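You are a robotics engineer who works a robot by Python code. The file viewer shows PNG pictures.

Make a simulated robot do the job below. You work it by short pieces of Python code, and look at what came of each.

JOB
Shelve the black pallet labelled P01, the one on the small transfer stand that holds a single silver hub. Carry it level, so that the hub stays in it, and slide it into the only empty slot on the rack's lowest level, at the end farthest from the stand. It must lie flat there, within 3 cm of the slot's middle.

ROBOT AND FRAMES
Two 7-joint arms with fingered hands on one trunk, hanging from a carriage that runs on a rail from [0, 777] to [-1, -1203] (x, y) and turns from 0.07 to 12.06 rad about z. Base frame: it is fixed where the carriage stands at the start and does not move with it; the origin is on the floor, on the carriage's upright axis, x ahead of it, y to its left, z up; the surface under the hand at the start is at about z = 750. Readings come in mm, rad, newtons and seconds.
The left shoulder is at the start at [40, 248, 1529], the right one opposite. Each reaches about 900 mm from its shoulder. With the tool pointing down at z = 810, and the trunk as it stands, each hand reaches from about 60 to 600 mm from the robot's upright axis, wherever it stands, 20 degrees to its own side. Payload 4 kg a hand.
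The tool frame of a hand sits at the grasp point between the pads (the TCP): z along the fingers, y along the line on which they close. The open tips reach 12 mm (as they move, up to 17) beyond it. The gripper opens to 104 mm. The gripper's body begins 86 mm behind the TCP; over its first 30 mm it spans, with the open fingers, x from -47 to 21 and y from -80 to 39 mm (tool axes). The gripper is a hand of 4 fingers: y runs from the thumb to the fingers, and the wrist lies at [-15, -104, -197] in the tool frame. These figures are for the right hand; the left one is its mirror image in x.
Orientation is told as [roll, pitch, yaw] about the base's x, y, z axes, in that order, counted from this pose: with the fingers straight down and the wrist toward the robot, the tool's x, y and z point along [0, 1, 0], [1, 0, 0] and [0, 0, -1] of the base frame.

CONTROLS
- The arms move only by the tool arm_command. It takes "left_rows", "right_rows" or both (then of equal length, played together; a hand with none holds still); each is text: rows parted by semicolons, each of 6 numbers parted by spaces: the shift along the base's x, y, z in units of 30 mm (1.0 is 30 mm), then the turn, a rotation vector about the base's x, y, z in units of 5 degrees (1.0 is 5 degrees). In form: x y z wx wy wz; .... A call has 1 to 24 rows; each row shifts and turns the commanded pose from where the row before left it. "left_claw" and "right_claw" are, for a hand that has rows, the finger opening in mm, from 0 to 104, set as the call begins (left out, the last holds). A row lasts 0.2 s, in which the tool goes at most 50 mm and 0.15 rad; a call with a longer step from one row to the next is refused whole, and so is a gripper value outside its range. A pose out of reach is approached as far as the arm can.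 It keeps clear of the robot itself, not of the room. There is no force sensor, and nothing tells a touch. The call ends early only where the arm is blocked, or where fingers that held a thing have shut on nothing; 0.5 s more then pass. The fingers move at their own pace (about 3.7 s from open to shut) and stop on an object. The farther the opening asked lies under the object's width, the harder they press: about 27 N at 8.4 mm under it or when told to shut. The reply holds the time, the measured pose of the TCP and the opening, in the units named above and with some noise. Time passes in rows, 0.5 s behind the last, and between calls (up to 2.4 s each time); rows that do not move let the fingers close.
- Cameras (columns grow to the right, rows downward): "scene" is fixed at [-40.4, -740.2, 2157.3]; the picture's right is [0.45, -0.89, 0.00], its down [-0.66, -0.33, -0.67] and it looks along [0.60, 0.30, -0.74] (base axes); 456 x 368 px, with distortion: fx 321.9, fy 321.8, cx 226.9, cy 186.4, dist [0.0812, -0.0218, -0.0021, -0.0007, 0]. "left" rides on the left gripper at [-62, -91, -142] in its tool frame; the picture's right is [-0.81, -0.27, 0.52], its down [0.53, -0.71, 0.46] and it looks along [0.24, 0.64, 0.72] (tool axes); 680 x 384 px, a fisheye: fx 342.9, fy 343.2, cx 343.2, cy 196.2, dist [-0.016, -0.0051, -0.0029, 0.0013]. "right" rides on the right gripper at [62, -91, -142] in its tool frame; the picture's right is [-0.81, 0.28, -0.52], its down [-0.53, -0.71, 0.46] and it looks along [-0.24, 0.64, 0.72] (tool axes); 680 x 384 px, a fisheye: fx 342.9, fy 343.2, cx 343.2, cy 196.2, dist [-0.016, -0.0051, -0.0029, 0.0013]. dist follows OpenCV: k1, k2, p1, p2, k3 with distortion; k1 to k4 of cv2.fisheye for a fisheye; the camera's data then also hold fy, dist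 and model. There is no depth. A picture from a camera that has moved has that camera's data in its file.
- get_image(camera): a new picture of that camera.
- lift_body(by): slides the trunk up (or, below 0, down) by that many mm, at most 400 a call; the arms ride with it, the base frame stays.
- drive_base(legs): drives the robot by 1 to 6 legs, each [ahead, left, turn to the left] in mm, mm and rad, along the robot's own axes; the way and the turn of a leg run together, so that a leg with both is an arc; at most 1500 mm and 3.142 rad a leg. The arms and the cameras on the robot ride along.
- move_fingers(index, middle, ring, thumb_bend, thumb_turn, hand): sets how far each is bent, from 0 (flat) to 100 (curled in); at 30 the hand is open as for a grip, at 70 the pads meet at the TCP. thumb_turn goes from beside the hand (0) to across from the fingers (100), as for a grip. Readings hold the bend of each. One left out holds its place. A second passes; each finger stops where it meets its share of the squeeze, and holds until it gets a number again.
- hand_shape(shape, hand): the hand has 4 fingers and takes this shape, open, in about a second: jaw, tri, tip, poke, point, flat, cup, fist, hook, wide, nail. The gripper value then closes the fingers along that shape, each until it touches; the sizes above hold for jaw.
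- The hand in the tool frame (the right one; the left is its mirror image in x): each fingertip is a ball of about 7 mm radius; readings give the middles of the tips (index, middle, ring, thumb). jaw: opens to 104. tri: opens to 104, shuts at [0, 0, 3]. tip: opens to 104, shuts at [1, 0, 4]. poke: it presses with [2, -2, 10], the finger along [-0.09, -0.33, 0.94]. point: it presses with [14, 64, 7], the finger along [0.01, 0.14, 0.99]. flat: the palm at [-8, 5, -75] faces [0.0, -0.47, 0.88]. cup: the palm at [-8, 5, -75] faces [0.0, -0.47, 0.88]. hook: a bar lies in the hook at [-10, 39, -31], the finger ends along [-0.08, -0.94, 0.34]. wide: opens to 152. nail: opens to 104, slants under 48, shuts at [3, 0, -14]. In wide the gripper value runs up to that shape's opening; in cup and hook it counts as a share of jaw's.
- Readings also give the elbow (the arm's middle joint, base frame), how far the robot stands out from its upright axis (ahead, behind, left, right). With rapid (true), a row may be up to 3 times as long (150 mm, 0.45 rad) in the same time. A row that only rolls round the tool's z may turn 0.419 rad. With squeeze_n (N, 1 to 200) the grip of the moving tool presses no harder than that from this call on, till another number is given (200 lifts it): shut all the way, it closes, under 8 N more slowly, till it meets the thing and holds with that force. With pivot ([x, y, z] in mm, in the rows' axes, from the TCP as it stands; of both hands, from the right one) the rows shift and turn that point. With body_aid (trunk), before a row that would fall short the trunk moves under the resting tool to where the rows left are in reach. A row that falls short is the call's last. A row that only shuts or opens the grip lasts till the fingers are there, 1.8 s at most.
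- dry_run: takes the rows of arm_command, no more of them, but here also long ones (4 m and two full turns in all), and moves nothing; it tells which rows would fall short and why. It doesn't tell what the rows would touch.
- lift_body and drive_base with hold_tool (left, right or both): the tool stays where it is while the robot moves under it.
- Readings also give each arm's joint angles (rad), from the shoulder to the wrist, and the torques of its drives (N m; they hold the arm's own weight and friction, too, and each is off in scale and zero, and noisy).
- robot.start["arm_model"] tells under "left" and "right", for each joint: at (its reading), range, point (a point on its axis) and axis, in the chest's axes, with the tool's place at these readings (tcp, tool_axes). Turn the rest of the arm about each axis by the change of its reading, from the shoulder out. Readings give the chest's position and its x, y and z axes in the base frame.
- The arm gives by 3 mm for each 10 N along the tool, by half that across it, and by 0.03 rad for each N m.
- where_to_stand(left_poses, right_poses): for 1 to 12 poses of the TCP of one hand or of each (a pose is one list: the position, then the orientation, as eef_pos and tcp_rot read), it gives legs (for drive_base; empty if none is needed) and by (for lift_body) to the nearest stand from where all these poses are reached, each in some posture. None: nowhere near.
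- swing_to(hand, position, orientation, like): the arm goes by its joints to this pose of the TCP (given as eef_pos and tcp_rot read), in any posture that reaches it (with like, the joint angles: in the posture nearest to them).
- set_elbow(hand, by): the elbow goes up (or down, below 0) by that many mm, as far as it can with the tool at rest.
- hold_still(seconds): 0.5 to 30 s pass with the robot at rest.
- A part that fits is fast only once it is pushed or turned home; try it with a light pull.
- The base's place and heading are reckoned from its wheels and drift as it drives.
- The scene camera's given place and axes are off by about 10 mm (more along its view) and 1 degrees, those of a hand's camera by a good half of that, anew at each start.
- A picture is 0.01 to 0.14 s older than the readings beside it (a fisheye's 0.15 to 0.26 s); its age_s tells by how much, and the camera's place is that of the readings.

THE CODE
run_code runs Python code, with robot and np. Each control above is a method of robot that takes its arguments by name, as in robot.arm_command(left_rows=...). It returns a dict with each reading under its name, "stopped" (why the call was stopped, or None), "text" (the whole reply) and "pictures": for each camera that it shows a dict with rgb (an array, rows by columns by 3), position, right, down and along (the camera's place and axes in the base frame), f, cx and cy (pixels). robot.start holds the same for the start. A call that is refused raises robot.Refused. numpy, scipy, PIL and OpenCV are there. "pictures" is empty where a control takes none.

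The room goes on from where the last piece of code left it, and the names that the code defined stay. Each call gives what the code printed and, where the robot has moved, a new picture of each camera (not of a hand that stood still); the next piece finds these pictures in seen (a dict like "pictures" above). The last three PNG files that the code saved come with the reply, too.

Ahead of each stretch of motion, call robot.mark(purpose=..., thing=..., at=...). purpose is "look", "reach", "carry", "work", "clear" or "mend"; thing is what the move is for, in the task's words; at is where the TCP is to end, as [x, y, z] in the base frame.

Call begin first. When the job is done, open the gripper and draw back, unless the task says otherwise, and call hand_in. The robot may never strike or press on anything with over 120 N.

Request:
begin()

```text
The code runs in /workdir/runs/start0.
t: 0.0
left_eef_pos: [329.9, 206.9, 1129.8]
left_tcp_rot: [0.0, 0.0, -0.001]
left_opening: 103.4
left_shape: jaw
left_bend: [30.0, 30.0, 30.0, 30.0, 97.0]
left_fingertips: [[-5.8, 57.4, 2.6], [11.0, 59.7, 4.0], [27.7, 60.4, -0.1], [-0.2, -59.7, 2.4]]
left_joint angles: [-0.555, 0.298, -0.175, 2.496, -0.061, -1.278, 0.358]
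left_joint torques: [0.75, 1.47, 0.52, 7.61, -0.05, 0.61, 0.1]
left_elbow: [-102.5, 337.3, 1250.6]
right_eef_pos: [534.6, -131.5, 1300.7]
right_tcp_rot: [-0.001, 0.0, 0.0]
right_opening: 103.7
right_shape: jaw
right_bend: [30.0, 30.0, 30.0, 30.0, 97.0]
right_fingertips: [[5.3, 58.4, 3.5], [-10.5, 59.0, 4.8], [-28.0, 59.3, -0.7], [0.1, -59.3, 2.0]]
right_joint angles: [0.483, 0.159, -0.386, 2.044, 0.087, -1.831, 0.431]
right_joint torques: [13.48, -0.43, 1.59, 6.01, -0.43, 0.74, -0.01]
right_elbow: [216.4, -286.9, 1257.1]
trunk travel left (down, up): [-651.0, 112.0]
robot x, y, heading: [0.2, 2.8, 0.002]
stands out: [612.0, 173.0, 404.0, 354.0]
chest position: [0.5, -0.6, 1529.8]
chest axes: [[1.0, 0.0, 0.0], [0.0, 1.0, 0.0], [0.0, 0.0, 1.0]]
at 0 s; pictures: scene, right, left
```

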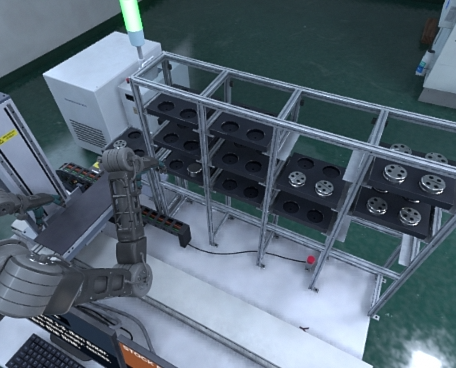

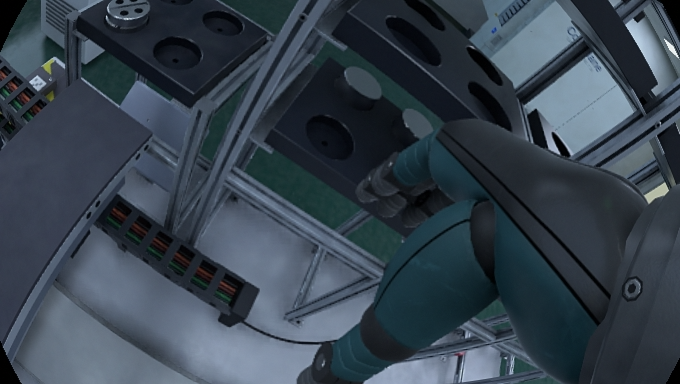

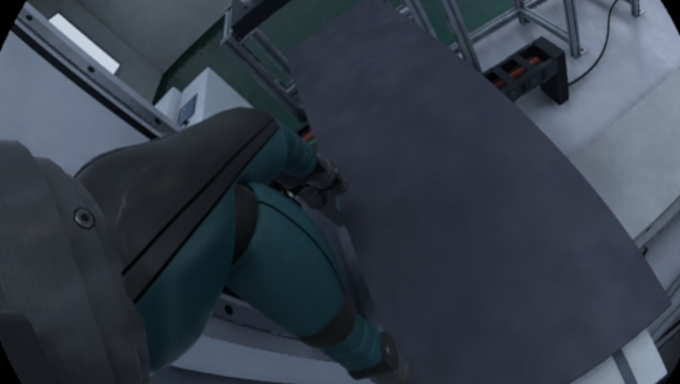

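```python
import cv2, json
from PIL import Image
st=robot.start
print(st.keys())
for k,v in st['pictures'].items():
    print(k,{a:(b if a!='rgb' else b.shape) for a,b in v.items()})
print(st['arm_model'])
def save(rgb,name,s=3,box=None,gamma=1.0):
    a=np.asarray(rgb)
    if box: a=a[box[1]:box[3],box[0]:box[2]]
    a=(255*(a/255.)**gamma).astype(np.uint8)
    a=cv2.resize(a,None,fx=s,fy=s,interpolation=cv2.INTER_CUBIC)
    Image.fromarray(a).save(name)
save(st['pictures']['scene']['rgb'],'s.png',3,gamma=0.75)
save(st['pictures']['right']['rgb'],'r.png',2,gamma=0.7)
```

```text
dict_keys(['stopped', 'text', 't', 'left_eef_pos', 'left_tcp_rot', 'left_opening', 'left_shape', 'left_bend', 'left_fingertips', 'left_joint angles', 'left_joint torques', 'left_elbow', 'right_eef_pos', 'right_tcp_rot', 'right_opening', 'right_shape', 'right_bend', 'right_fingertips', 'right_joint angles', 'right_joint torques', 'right_elbow', 'trunk travel left (down, up)', 'robot x, y, heading', 'stands out', 'chest position', 'chest axes', 'pictures', 'arm_model'])
scene {'position': array([ -40.4, -740.2, 2157.3]), 'right': array([ 0.4507, -0.8927,  0.    ]), 'down': array([-0.6607, -0.3336, -0.6725]), 'along': array([ 0.6003,  0.3031, -0.7401]), 'f': 321.9, 'cx': 226.9, 'cy': 186.4, 'fy': 321.8, 'dist': array([ 0.0812, -0.0218, -0.0021, -0.0007,  0.    ]), 'model': 'radial', 'age_s': 0.087, 'rgb': (368, 456, 3)}
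right {'position': array([ 445.2,  -68.1, 1441. ]), 'right': array([ 0.274 , -0.8111,  0.5167]), 'down': array([-0.7133, -0.5318, -0.4565]), 'along': array([ 0.645 , -0.2435, -0.7244]), 'f': 342.9, 'cx': 343.2, 'cy': 196.2, 'fy': 343.2, 'dist': array([-0.016 , -0.0051, -0.0029,  0.0013]), 'model': 'fisheye', 'age_s': 0.235, 'rgb': (384, 680, 3)}
left {'position': array([ 239.9,  145.9, 1271.4]), 'right': array([-0.2754, -0.8102, -0.5173]), 'down': array([-0.713 ,  0.5332, -0.4553]), 'along': array([ 0.6447,  0.2435, -0.7246]), 'f': 342.9, 'cx': 343.2, 'cy': 196.2, 'fy': 343.2, 'dist': array([-0.016 , -0.0051, -0.0029,  0.0013]), 'model': 'fisheye', 'age_s': 0.223, 'rgb': (384, 680, 3)}
{'left': {'at': [-0.55519, 0.29915, -0.17523, 2.49547, -0.06039, -1.27845, 0.35814], 'range': [[-1.15192, 2.96706], [-0.40143, 2.56563], [-2.56563, 2.56563], [0.03491, 2.51327], [-2.86234, 2.86234], [-2.00713, 2.00713], [-3.00197, 3.00197]], 'point': [[40.0, 176.5, 0.0], [40.0, 248.3, 0.0], [-9.0, 276.9, -79.0], [-98.5, 338.7, -280.8], [12.1, 302.4, -274.8], [224.8, 222.1, -200.9], [257.9, 222.2, -244.8]], 'axis': [[0.0, -1.0, 0.0], [0.8498, 0.0, -0.5271], [0.5037, -0.2946, 0.8121], [-0.3011, -0.941, -0.1546], [-0.8897, 0.3356, -0.3095], [-0.2799, -0.9366, -0.211], [-0.6018, -0.0001, 0.7986]], 'slides': [False, False, False, False, False, False, False], 'tcp': [329.2, 207.2, -398.1], 'tool_axes': [[-0.0001, 1.0, 0.0], [1.0, 0.0001, 0.0], [0.0, 0.0, -1.0]]}, 'right': {'at': [0.48363, 0.1597, -0.38589, 2.04326, 0.08762, -1.83155, 0.4304], 'range': [[-1.15192, 2.96706], [-0.40143, 2.56563], [-2.56563, 2.56563], [0.03491, 2.51327], [-2.86234, 2.86234], [-2.00713, 2.00713], [-3.00197, 3.00197]], 'point': [[40.0, -176.5, 0.0], [40.0, -248.3, 0.0], [84.7, -263.7, -85.1], [215.0, -288.4, -272.0],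 [300.9, -242.2, -208.0], [431.5, -145.8, -32.5], [464.6, -145.9, -76.5]], 'axis': [[0.0, -1.0, 0.0], [-0.8853, 0.0, -0.465], [0.459, -0.159, -0.8741], [0.2647, -0.9147, 0.3054], [0.5462, 0.4032, 0.7342], [0.3332, -0.9088, 0.2512], [0.6018, -0.0001, -0.7987]], 'slides': [False, False, False, False, False, False, False], 'tcp': [535.9, -130.9, -229.8], 'tool_axes': [[0.0001, 1.0, -0.0001], [1.0, -0.0001, 0.0], [0.0, -0.0001, -1.0]]}}
at 0 s; pictures: s.png, r.png
```

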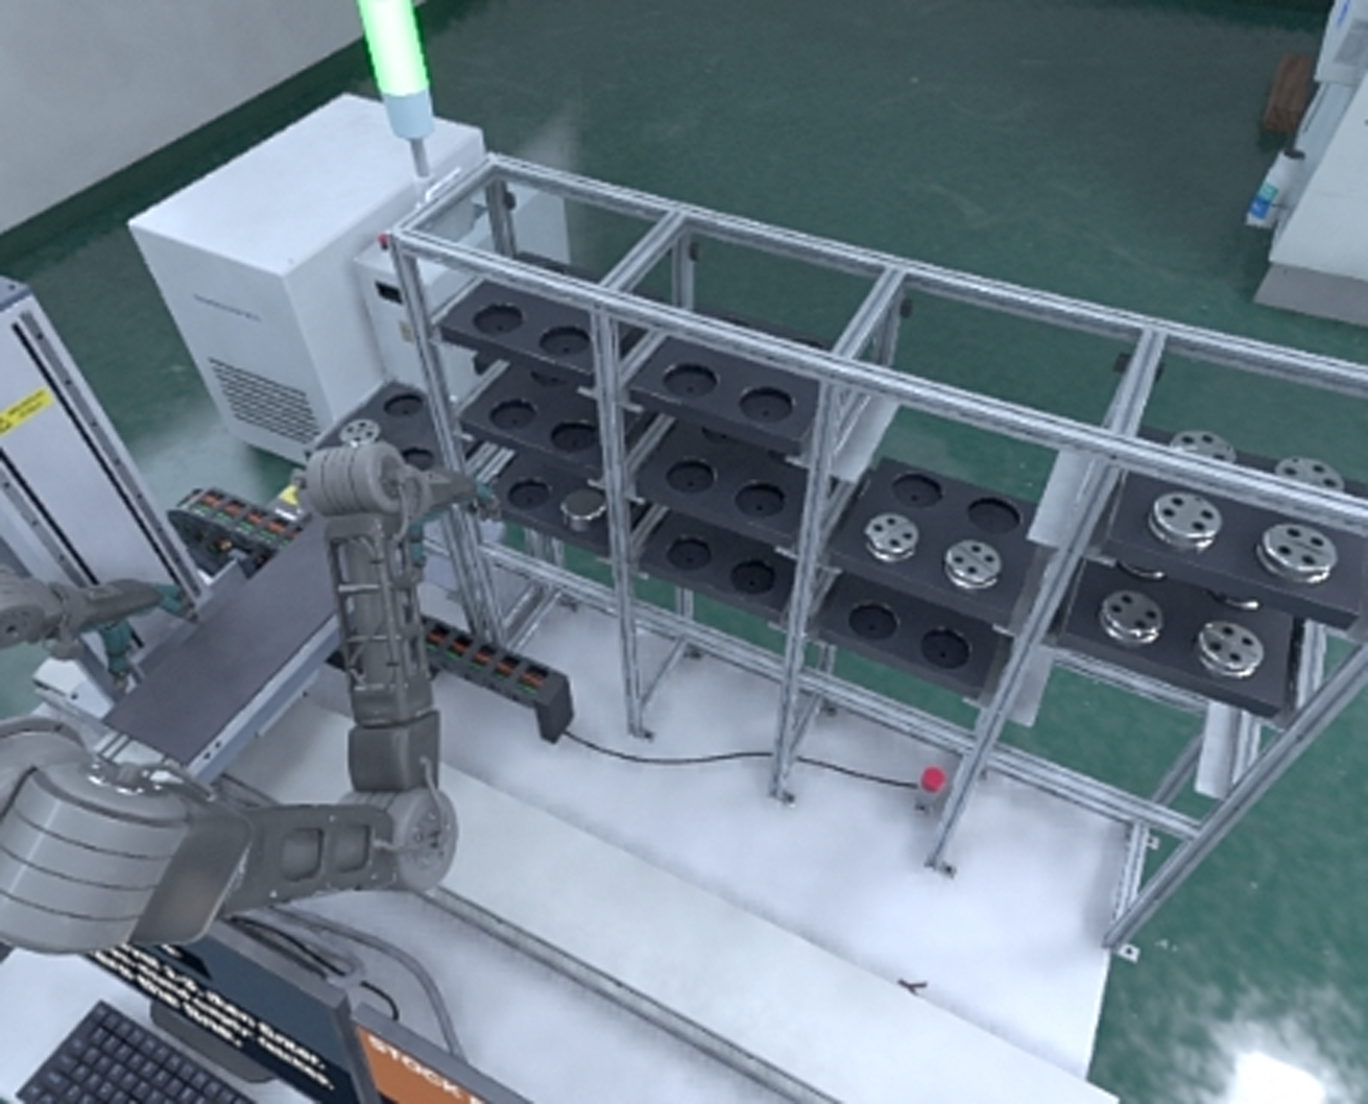

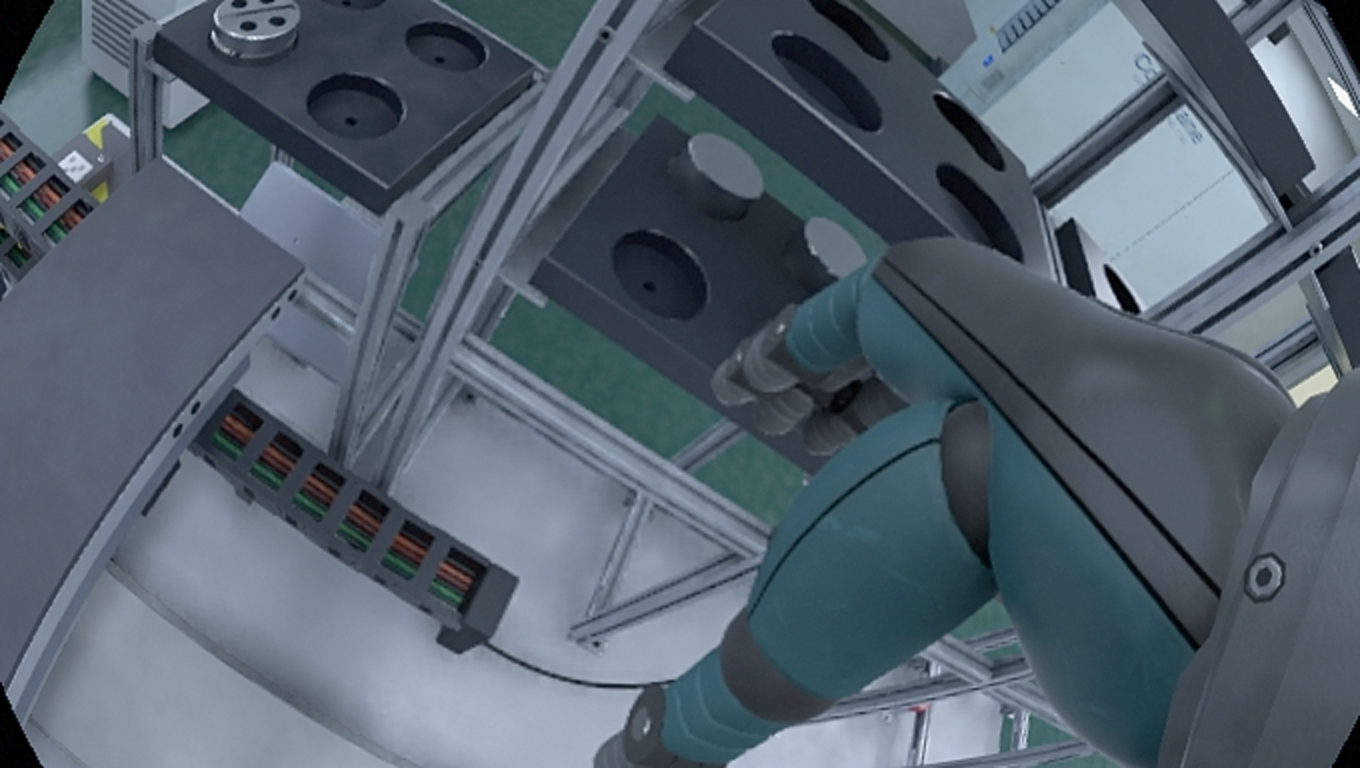

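```python
def grab(cam,n=6):
    ps=[]
    for i in range(n):
        r=robot.get_image(camera=cam)
        ps.append(r['pictures'][cam])
    p=dict(ps[-1]); p['rgb']=np.mean([q['rgb'].astype(float) for q in ps],axis=0)
    for k in ['position','right','down','along']:
        p[k]=np.mean([q[k] for q in ps],axis=0)
    return p
def KD(p):
    return np.array([[p['f'],0,p['cx']],[0,p['fy'],p['cy']],[0,0,1.]]),np.array(p['dist'],float)
def Rc(p): return np.array([p['right'],p['down'],p['along']],float)
def proj(p,X):
    X=np.atleast_2d(np.array(X,float)); Y=(X-p['position'])@Rc(p).T
    K,D=KD(p)
    if p['model']=='fisheye':
        r=np.hypot(Y[:,0],Y[:,1]); th=np.arctan2(r,Y[:,2])
        td=th*(1+D[0]*th**2+D[1]*th**4+D[2]*th**6+D[3]*th**8)
        s=td/np.maximum(r,1e-9)
        return np.stack([K[0,0]*Y[:,0]*s+K[0,2],K[1,1]*Y[:,1]*s+K[1,2]],1)
    x=Y[:,0]/Y[:,2]; y=Y[:,1]/Y[:,2]; r2=x*x+y*y
    k=1+D[0]*r2+D[1]*r2*r2+D[4]*r2**3
    xd=x*k+2*D[2]*x*y+D[3]*(r2+2*x*x); yd=y*k+D[2]*(r2+2*y*y)+2*D[3]*x*y
    return np.stack([K[0,0]*xd+K[0,2],K[1,1]*yd+K[1,2]],1)
def ray(p,uv):
    K,D=KD(p); a=np.array(uv,float).reshape(1,1,2)
    if p['model']=='fisheye':
        x=(uv[0]-K[0,2])/K[0,0]; y=(uv[1]-K[1,2])/K[1,1]; td=np.hypot(x,y); th=td
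        for i in range(30):
            th=td/(1+D[0]*th**2+D[1]*th**4+D[2]*th**6+D[3]*th**8)
        d=np.array([x/td*np.sin(th),y/td*np.sin(th),np.cos(th)])
    else:
        n=cv2.undistortPoints(a,K,D).ravel(); d=np.array([n[0],n[1],1.])
    d=d@Rc(p); return d/np.linalg.norm(d)
def hit(p,uv,val,ax=2):
    d=ray(p,uv); return p['position']+d*(val-p['position'][ax])/d[ax]
def tri(obs):
    A=np.zeros((3,3));b=np.zeros(3)
    for p,uv in obs:
        d=ray(p,uv);M=np.eye(3)-np.outer(d,d);A+=M;b+=M@p['position']
    X=np.linalg.solve(A,b)
    return X.round(1),[(proj(p,X)[0]-uv).round(1) for p,uv in obs]
def zoom(p,name,box,s=6,gamma=0.7,grid=10,pts=None,lines=None,gain=1.0):
    a=np.asarray(p['rgb'],float)[box[1]:box[3],box[0]:box[2]]
    a=np.clip(255*(np.clip(a*gain,0,255)/255.)**gamma,0,255).astype(np.uint8)
    a=cv2.resize(a,None,fx=s,fy=s,interpolation=cv2.INTER_CUBIC)
    T=lambda u,v:(int(round((u-box[0]+.5)*s-.5)),int(round((v-box[1]+.5)*s-.5)))
    if grid:
        for u in range((box[0]//grid+1)*grid,box[2],grid):
            x,_=T(u,0); cv2.line(a,(x,0),(x,8),(255,255,0),1); cv2.putText(a,str(u),(x-12,20),0,0.38,(255,255,0),1)
            for v in range((box[1]//grid+1)*grid,box[3],grid):
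                cv2.circle(a,T(u,v),1,(255,255,0),-1)
        for v in range((box[1]//grid+1)*grid,box[3],grid):
            _,y=T(0,v); cv2.line(a,(0,y),(8,y),(255,255,0),1); cv2.putText(a,str(v),(10,y+4),0,0.38,(255,255,0),1)
    if pts is not None:
        for u,v in proj(p,pts): cv2.drawMarker(a,T(u,v),(255,0,0),cv2.MARKER_CROSS,9,1)
    if lines is not None:
        for A,B in lines:
            q=proj(p,np.linspace(A,B,30))
            for i in range(29): cv2.line(a,T(*q[i]),T(*q[i+1]),(255,60,60),1,cv2.LINE_AA)
    Image.fromarray(a).save(name)
S0=grab('scene',10);R0=grab('right');L0=grab('left')
print(robot.get_image(camera='scene')['text'])
zoom(S0,'a.png',(80,100,200,230),s=9)
zoom(R0,'b.png',(50,0,340,190),s=5,gamma=0.6)
zoom(S0,'c.png',(310,130,456,330),s=6)
```

```text
taken
at 0 s; pictures: a.png, b.png, c.png
```

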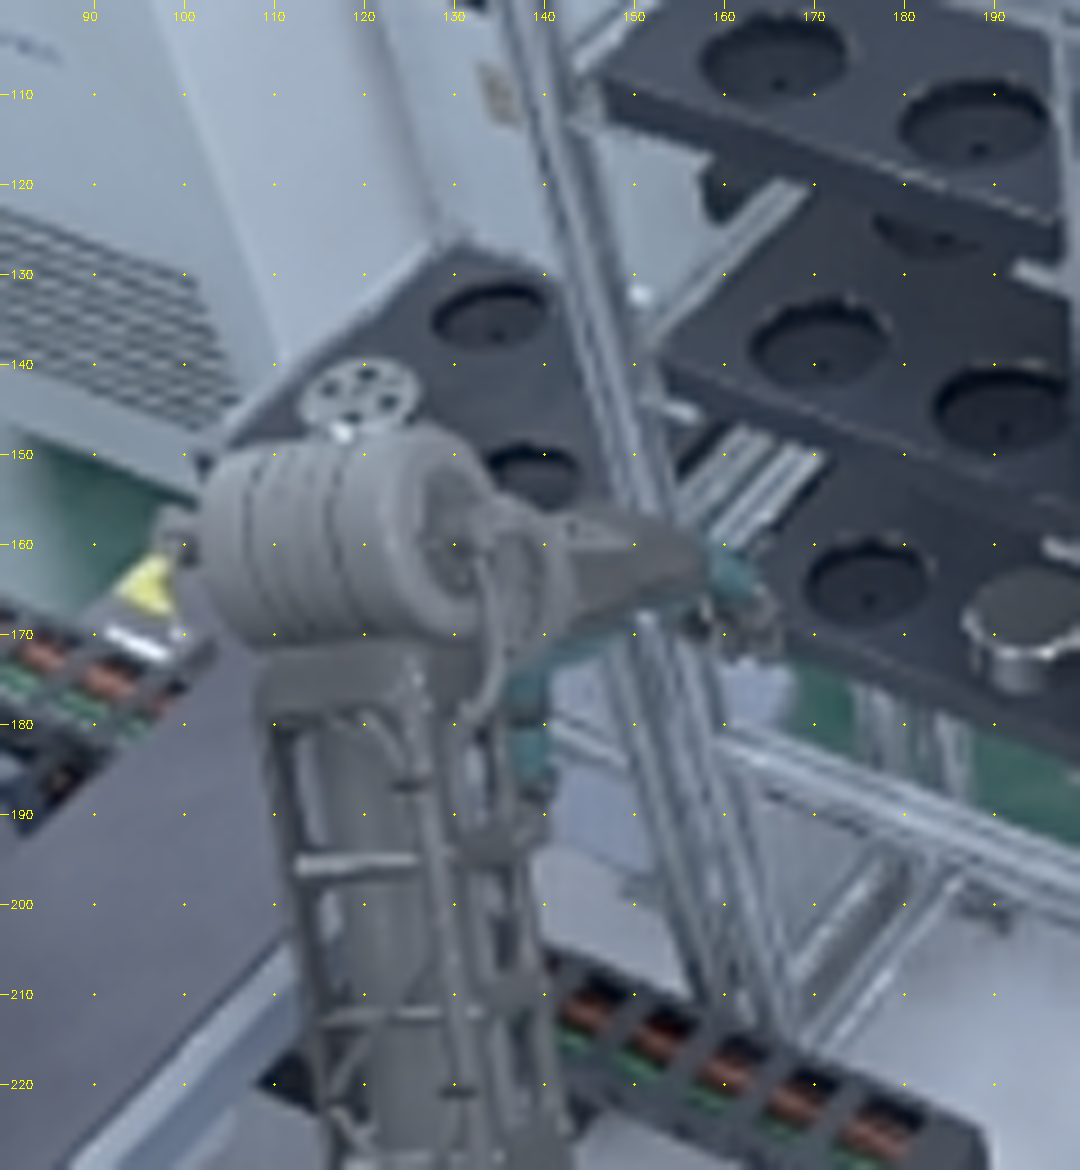

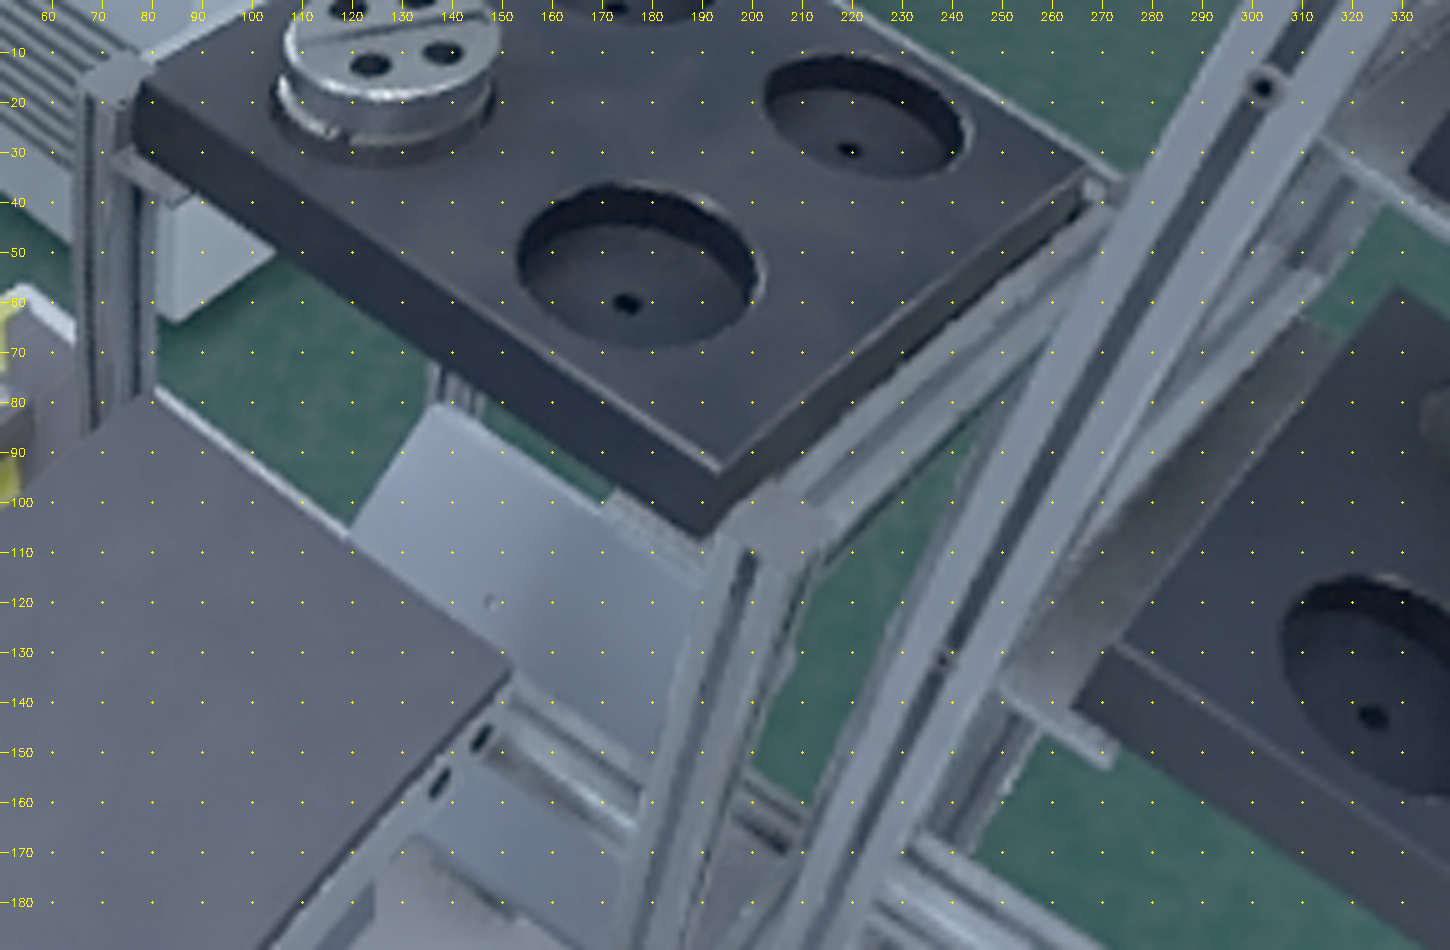

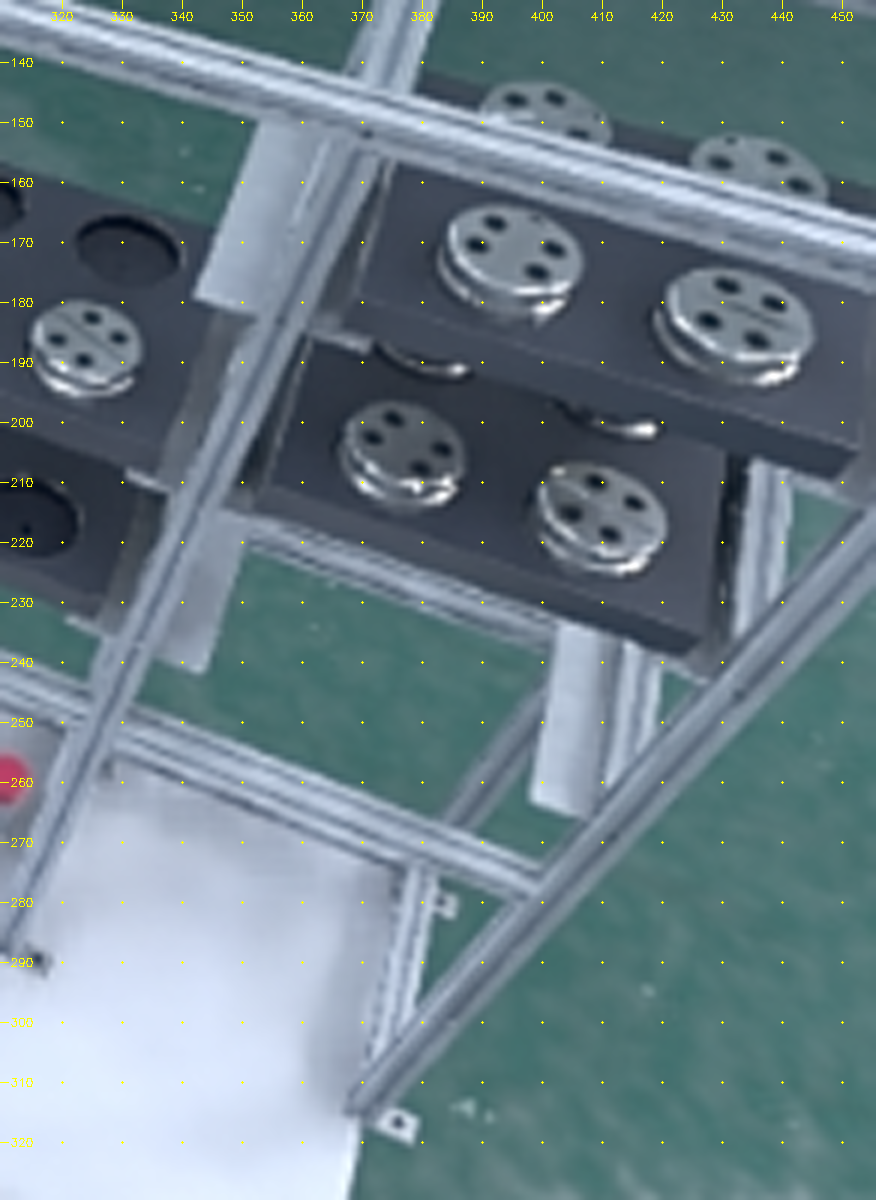

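```python
print('far-left hole',tri([(S0,(134.7,136.5)),(R0,(173.2,1.2))]))
print('hub top',tri([(S0,(119.5,143.5)),(R0,(128.3,6))]))
print('low1 hole',tri([(S0,(176,166)),(R0,(324.3,143))]))
zoom(R0,'a.png',(230,0,560,250),s=4,gamma=0.6)
zoom(S0,'b.png',(120,40,290,270),s=6)
zoom(L0,'c.png',(200,0,680,384),s=3,gamma=0.6,grid=20)
```

```text
far-left hole (array([ 870.1,  217.9, 1138.5]), [array([1.4, 1.7]), array([-1.6, -5.4])])
hub top (array([ 797.9,  252.6, 1139.6]), [array([1.2, 0.9]), array([-2. , -3.3])])
low1 hole (array([ 730.5, -108.2, 1195.8]), [array([-0.3,  3. ]), array([  4.3, -10.8])])
at 0 s; pictures: a.png, b.png, c.png
```

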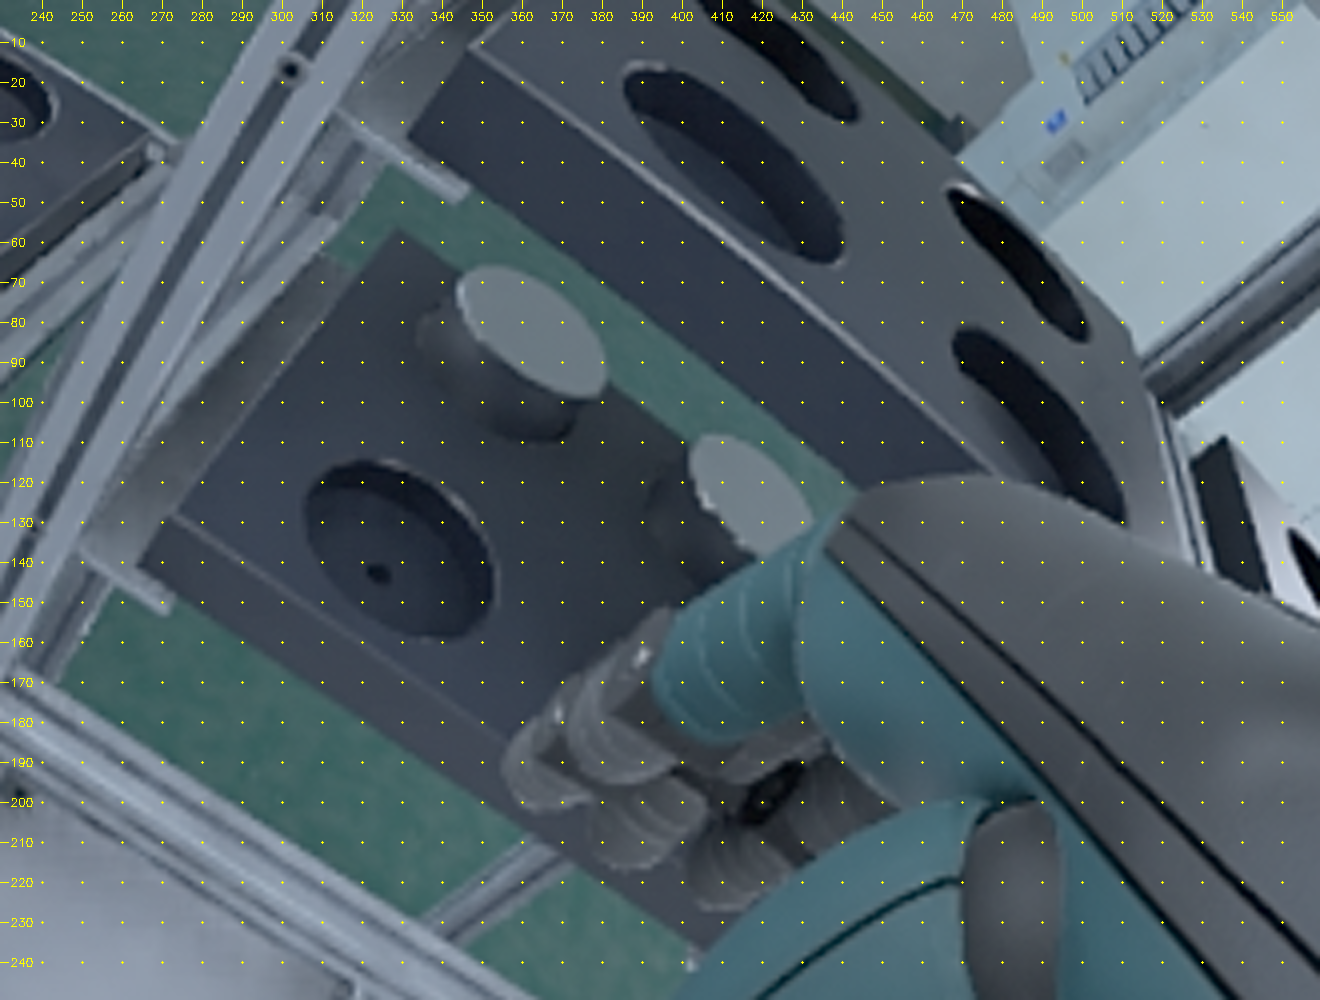

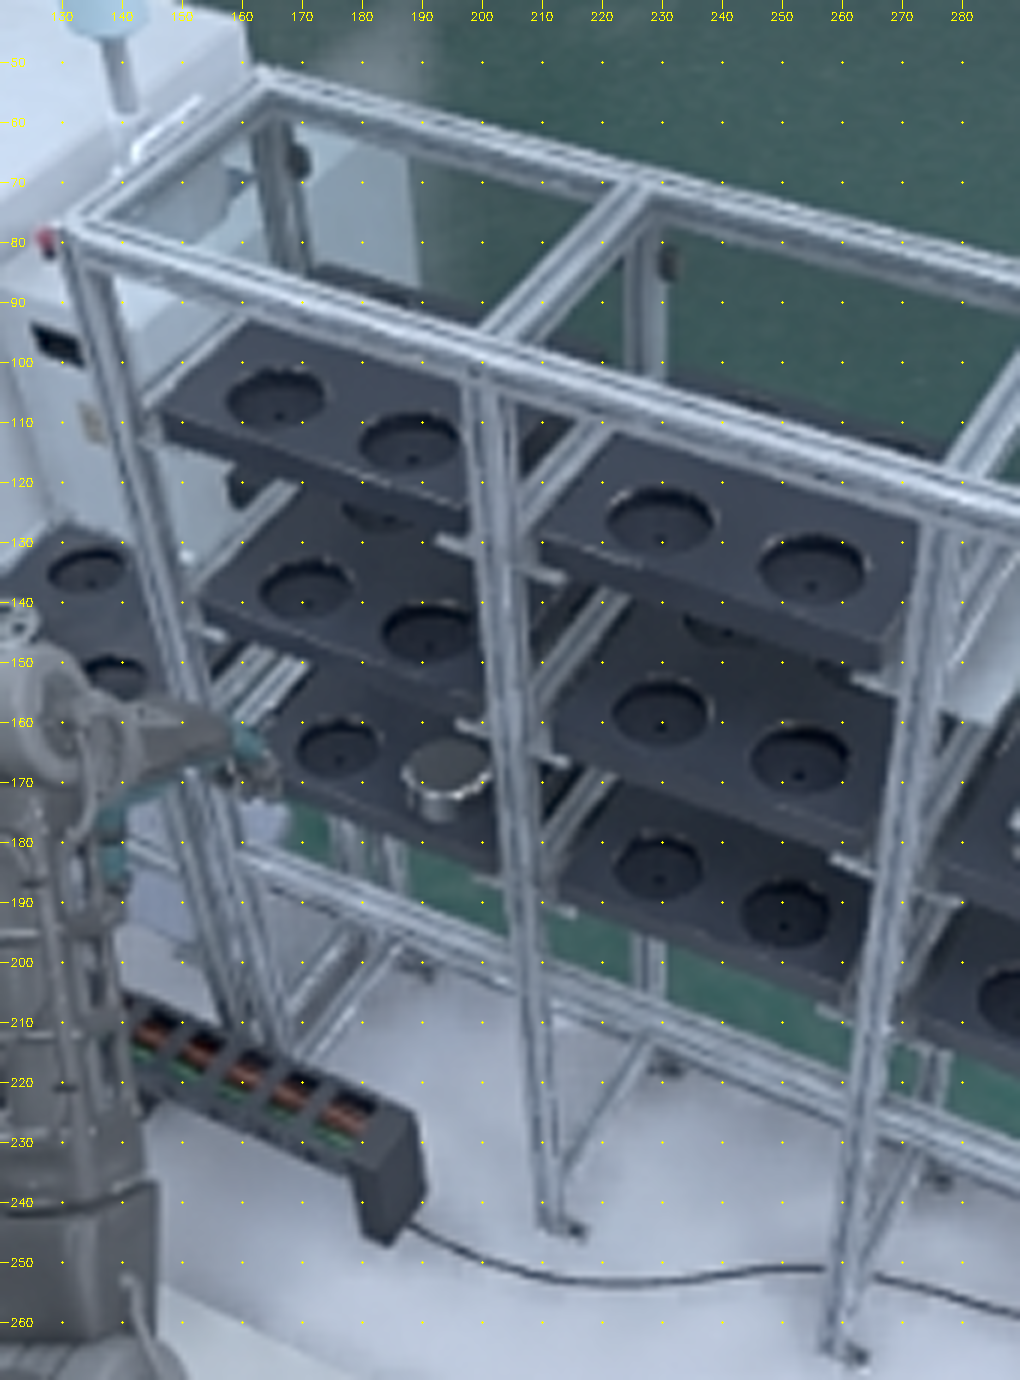

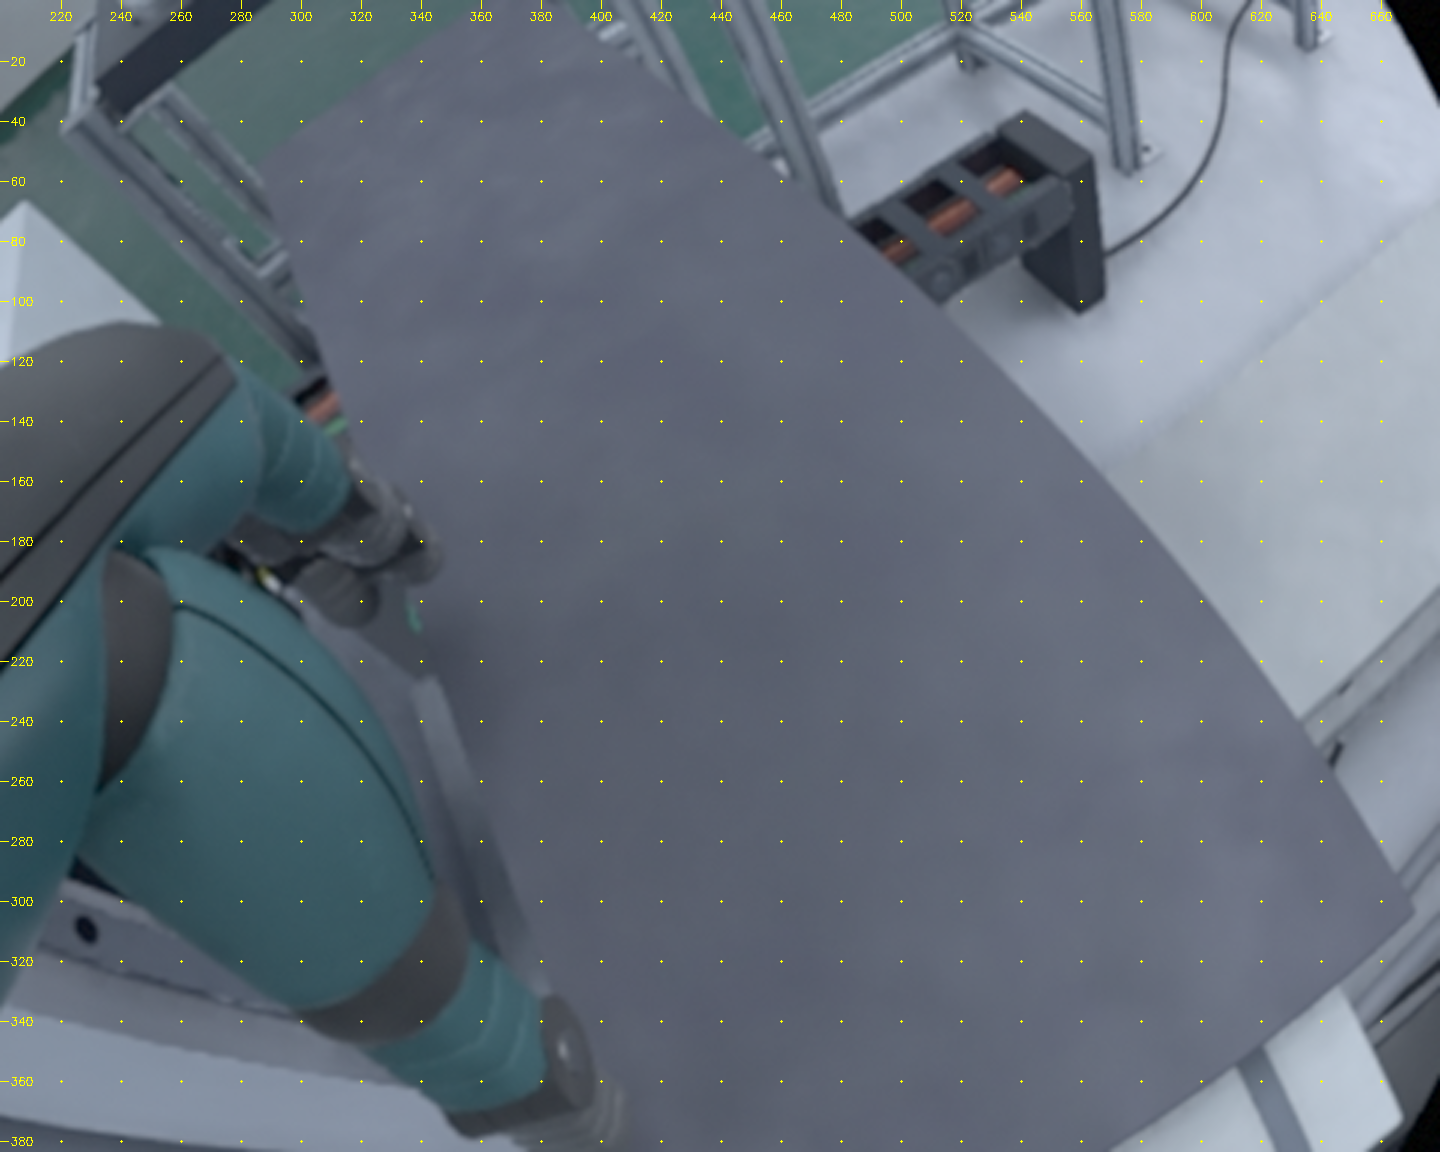

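```python
zoom(R0,'a.png',(180,170,480,384),s=4,gamma=0.7)
zoom(S0,'b.png',(0,80,130,300),s=6)
zoom(L0,'c.png',(200,0,340,110),s=9,gamma=0.6,grid=10)
```

```text
at 0 s; pictures: a.png, b.png, c.png
```

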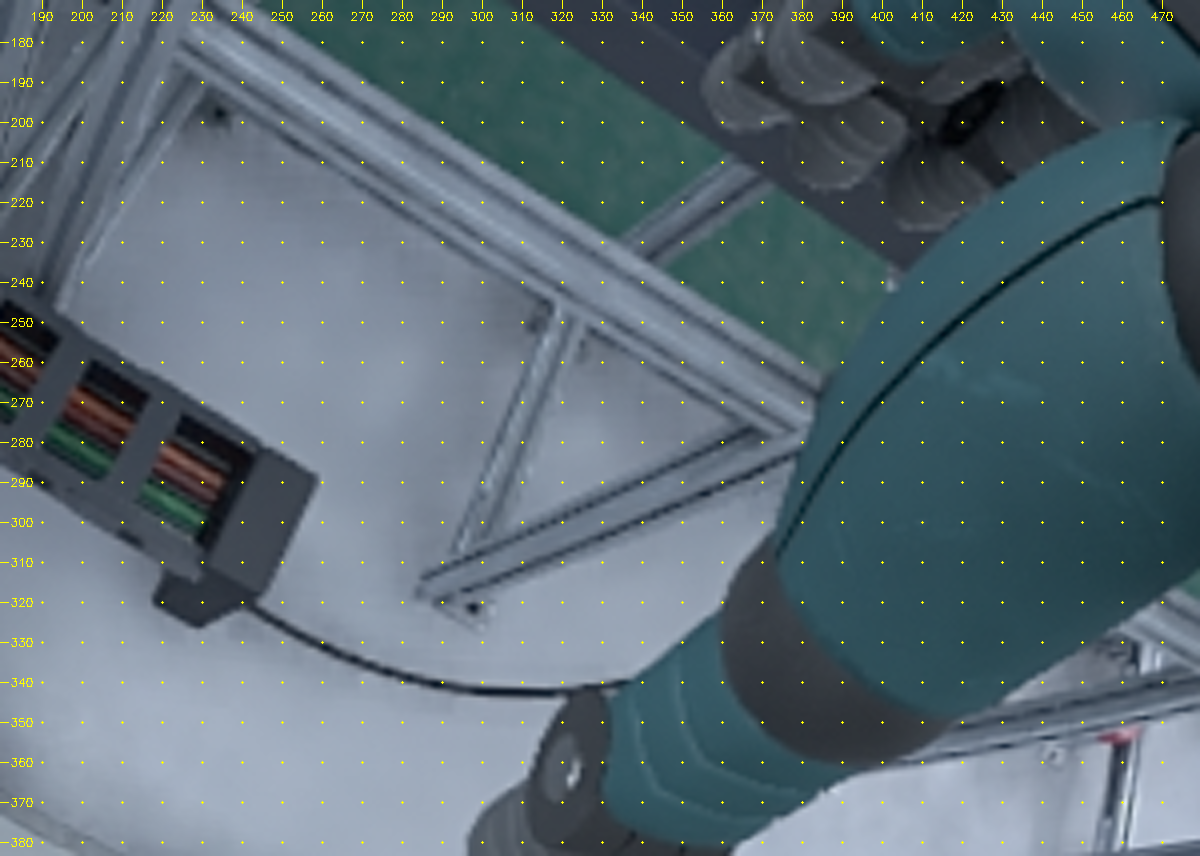

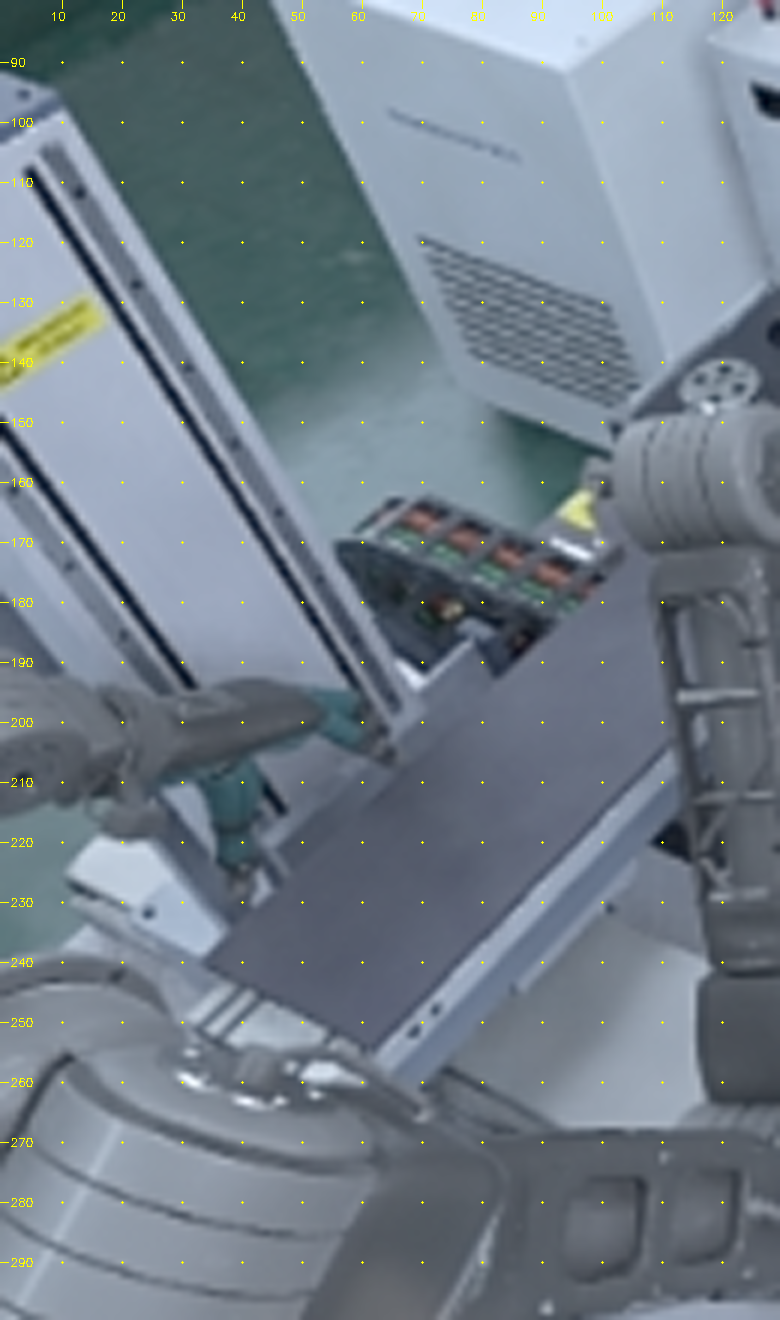

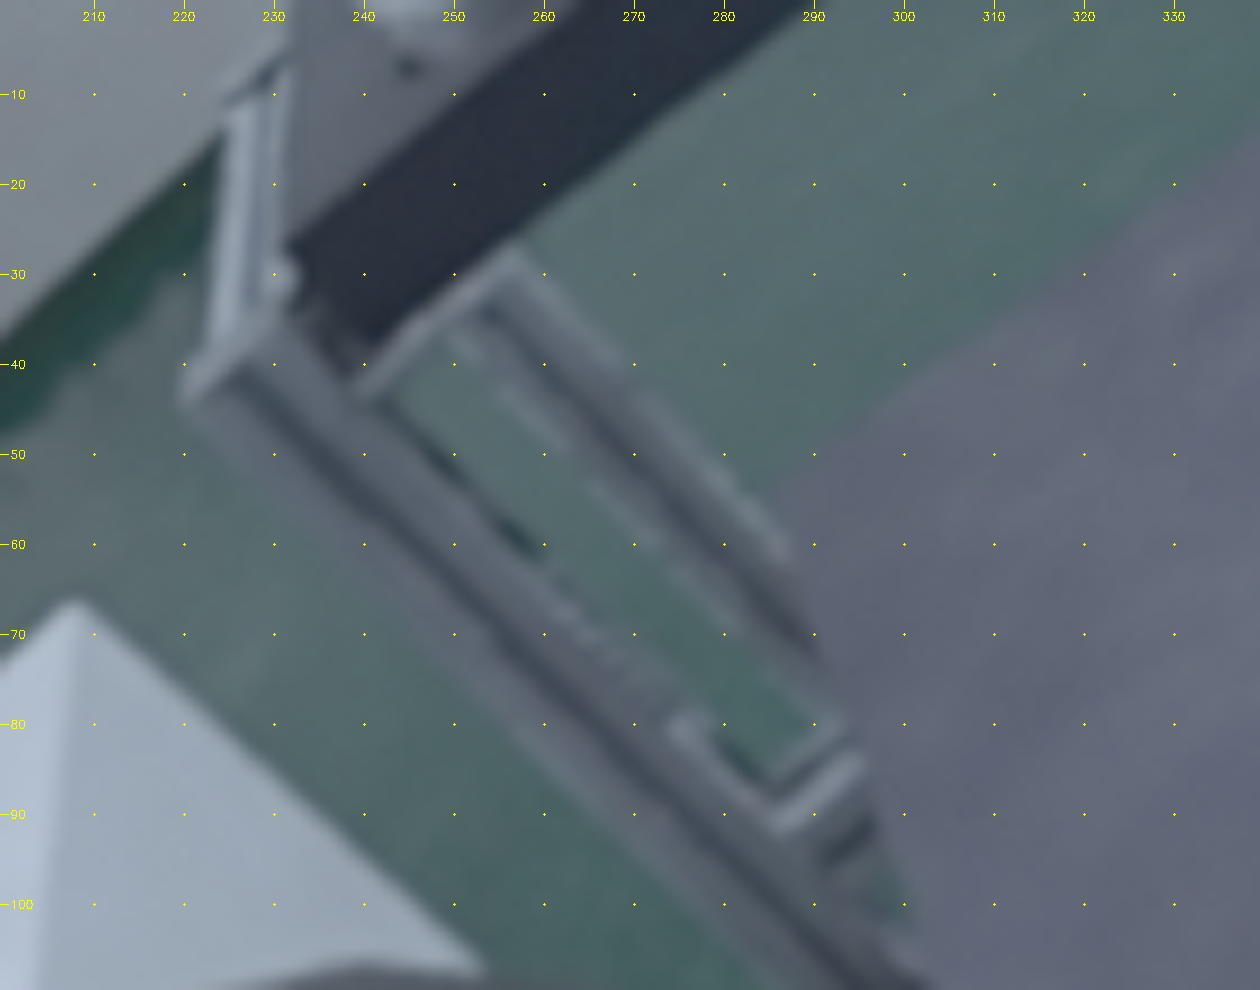

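```python
from scipy.optimize import least_squares
from scipy.spatial.transform import Rotation as Rot
P={'foot2':{'S':(216,244.7),'R':(297.7,321.4),'L':(581.7,49.3)},
'foot3':{'S':(263,265.8),'L':(639.5,10.5),'R':(443,357.5)},
'foot1b':{'S':(190.8,202),'R':(234.3,197.7)},
'blockb':{'S':(184.3,247.7),'R':(229,326.5),'L':(559.7,104.5)},
'blockt':{'S':(189,225),'R':(259,289),'L':(564,51)},
'platFL':{'R':(80.5,77.5),'L':(285,55)},
'platNR':{'S':(60.7,254),'L':(671.3,303.5)},
'palTL':{'R':(78.5,15.8),'L':(231,27)},
'flhole':{'S':(134.7,136.5),'R':(173.2,1.2)},
'hub':{'S':(119.5,143.5),'R':(128.3,6)},
'low1':{'S':(176,166),'R':(324.3,143)},
'rail2':{'S':(157,145.7),'R':(345.3,48.5)},
'mid1TL':{'S':(152.5,139),'R':(347,11)},
'standrail':{'R':(86.5,40),'L':(257,28.5)},
}
cams={'S':S0,'R':R0,'L':L0}
def adj(p,d):
    q=dict(p); R=Rot.from_rotvec(d[3:]).as_matrix()
    q['position']=p['position']+d[:3]
    for k in['right','down','along']: q[k]=R@p[k]
    return q
names=list(P)
X0=np.array([tri([(cams[c],uv) for c,uv in P[n].items()])[0] for n in names])
for n in names: print(n,tri([(cams[c],uv) for c,uv in P[n].items()]))
LN=[('S',1,(133,78),(455,168.5)),('S',2,(211,243),(200.5,103)),('S',2,(259.5,264),(275.5,126)),('S',2,(369,315),(455,220)),
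('R',1,(78.5,15.8),(193.5,93)),('R',0,(193.5,93),(266.5,32)),('R',1,(347,11),(478,117)),('R',2,(302,17),(238,132)),('R',0,(272.5,128.5),(329,57)),
('L',0,(388,0),(671.3,303.5)),('L',1,(671.3,303.5),(570,383)),('S',0,(60.7,254),(112,204))]
def res(x):
    cs={c:adj(cams[c],x[6*i:6*i+6]) for i,c in enumerate('SRL')}
    X=x[18:].reshape(-1,3); r=[]
    for n,Xi in zip(names,X):
        for c,uv in P[n].items(): r+=list((proj(cs[c],Xi)[0]-uv)/0.7)
    for c,ax,a,b in LN:
        n=np.cross(ray(cs[c],a),ray(cs[c],b)); r.append(n[ax]/(0.8/330))
    r+=list(x[:3]/10)+list(x[3:6]/0.015)+list(x[6:9]/5)+list(x[9:12]/0.01)+list(x[12:15]/5)+list(x[15:18]/0.01)
    r+=[(X[0,0]-X[1,0])/2,(X[0,2]-X[1,2])/1,(X[0,2]-X[2,2])/1]
    return np.array(r)
so=least_squares(res,np.r_[np.zeros(18),X0.ravel()],x_scale='jac',loss='soft_l1')
np.set_printoptions(suppress=True,precision=3,linewidth=160)
print(so.x[:18].reshape(3,6)); print(so.fun.round(1))
for n,Xi in zip(names,so.x[18:].reshape(-1,3)): print(n,Xi.round(1))
Sa,Ra,La=[adj(cams[c],so.x[6*i:6*i+6]) for i,c in enumerate('SRL')]
```

```text
foot2 (array([ 689. , -302.4,  758.8]), [array([-1.6,  4.5]), array([ 1.5, -4.5]), array([-3.4, -5.1])])
foot3 (array([ 683.1, -576.7,  818.9]), [array([3.4, 1.2]), array([  1.7, -26.1]), array([-33.2,   2.8])])
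foot1b (array([865.7, -53.6, 782. ]), [array([-1.1,  2.1]), array([ 3.5, -4.5])])
blockb (array([ 613.5, -164.2,  742.9]), [array([-1.4,  4.1]), array([-2. , -7.5]), array([ 0.5, -6.7])])
blockt (array([ 654.5, -179.2,  867.3]), [array([-1.4,  7.7]), array([0.2, 4.2]), array([-19. , -15.5])])
platFL (array([ 676.8,  215.2, 1088.5]), [array([0.7, 2.1]), array([-2.3, -0.2])])
platNR (array([ 232.9,   75.6, 1113.6]), [array([-2.1,  1.5]), array([ -4. , -16.5])])
palTL (array([ 696.6,  246. , 1165.8]), [array([0.8, 2.7]), array([-2.8, -0.3])])
flhole (array([ 870.1,  217.9, 1138.5]), [array([1.4, 1.7]), array([-1.6, -5.4])])
hub (array([ 797.9,  252.6, 1139.6]), [array([1.2, 0.9]), array([-2. , -3.3])])
low1 (array([ 730.5, -108.2, 1195.8]), [array([-0.3,  3. ]), array([  4.3, -10.8])])
rail2 (array([ 698. ,  -64. , 1318.7]), [array([0.8, 2.5]), array([  1.3, -12.3])])
mid1TL (array([ 702.2,  -46.7, 1343.9]), [array([1.1, 2.3]), array([ -0.1, -11.8])])
standrail (array([ 693.2,  221.3, 1140.1]), [array([0.7, 2.4]), array([-2.6, -0.3])])
[[ -3.585 -11.53   -6.566   0.001   0.012   0.001]
 [  0.126   1.833  -3.527  -0.004  -0.002   0.003]
 [  0.725   0.168   8.097  -0.018   0.001   0.006]]
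[ -0.9  -0.3   6.3  -0.7  -0.2   0.5   2.3  -0.6   0.2  -0.1 -70.4   5.   -1.6  -0.8   0.4   0.2  -0.3   0.1  -0.1  -4.5   4.7   0.1   2.2   4.5  -0.5   1.1
 -31.8  -0.7  -0.   -0.    0.    0.    0.1  -0.1   0.    0.    0.1   0.1  -0.1  -0.    0.3   0.4  -0.1  -0.2  -0.2  -0.1   0.    0.1  -0.1   1.    0.1  -0.2
  -0.   -0.1  -0.    0.   -0.1  -0.2   0.    0.   -0.1  -0.1   0.1   0.   -0.9  -0.6   2.2  -1.    1.3  -0.3   1.    0.2  -1.3   0.4   1.4  -2.1  -0.4  -1.2
  -0.7   0.1   0.8   0.1   0.    0.4  -0.7  -0.4  -0.2   0.3   0.1   0.    1.6  -1.8   0.1   0.6  -2.3  -0.3   0.1]
foot2 [ 683.1 -309.6  764.1]
foot3 [ 687.7 -570.7  764.4]
foot1b [861.5 -52.6 763.9]
blockb [ 608.3 -171.8  742.2]
blockt [ 671.5 -180.9  837.5]
platFL [ 672.   211.8 1094.8]
platNR [ 224.4   65.6 1101.6]
palTL [ 691.7  243.5 1170. ]
flhole [ 826.2  184.5 1159.2]
hub [ 730.6  188.4 1190.2]
low1 [ 728.1 -110.3 1179.1]
rail2 [ 689.4  -67.1 1310.3]
mid1TL [ 690.6  -50.8 1337.2]
standrail [ 688.   218.6 1145.3]
at 0 s; pictures: none, as the robot has not moved
```

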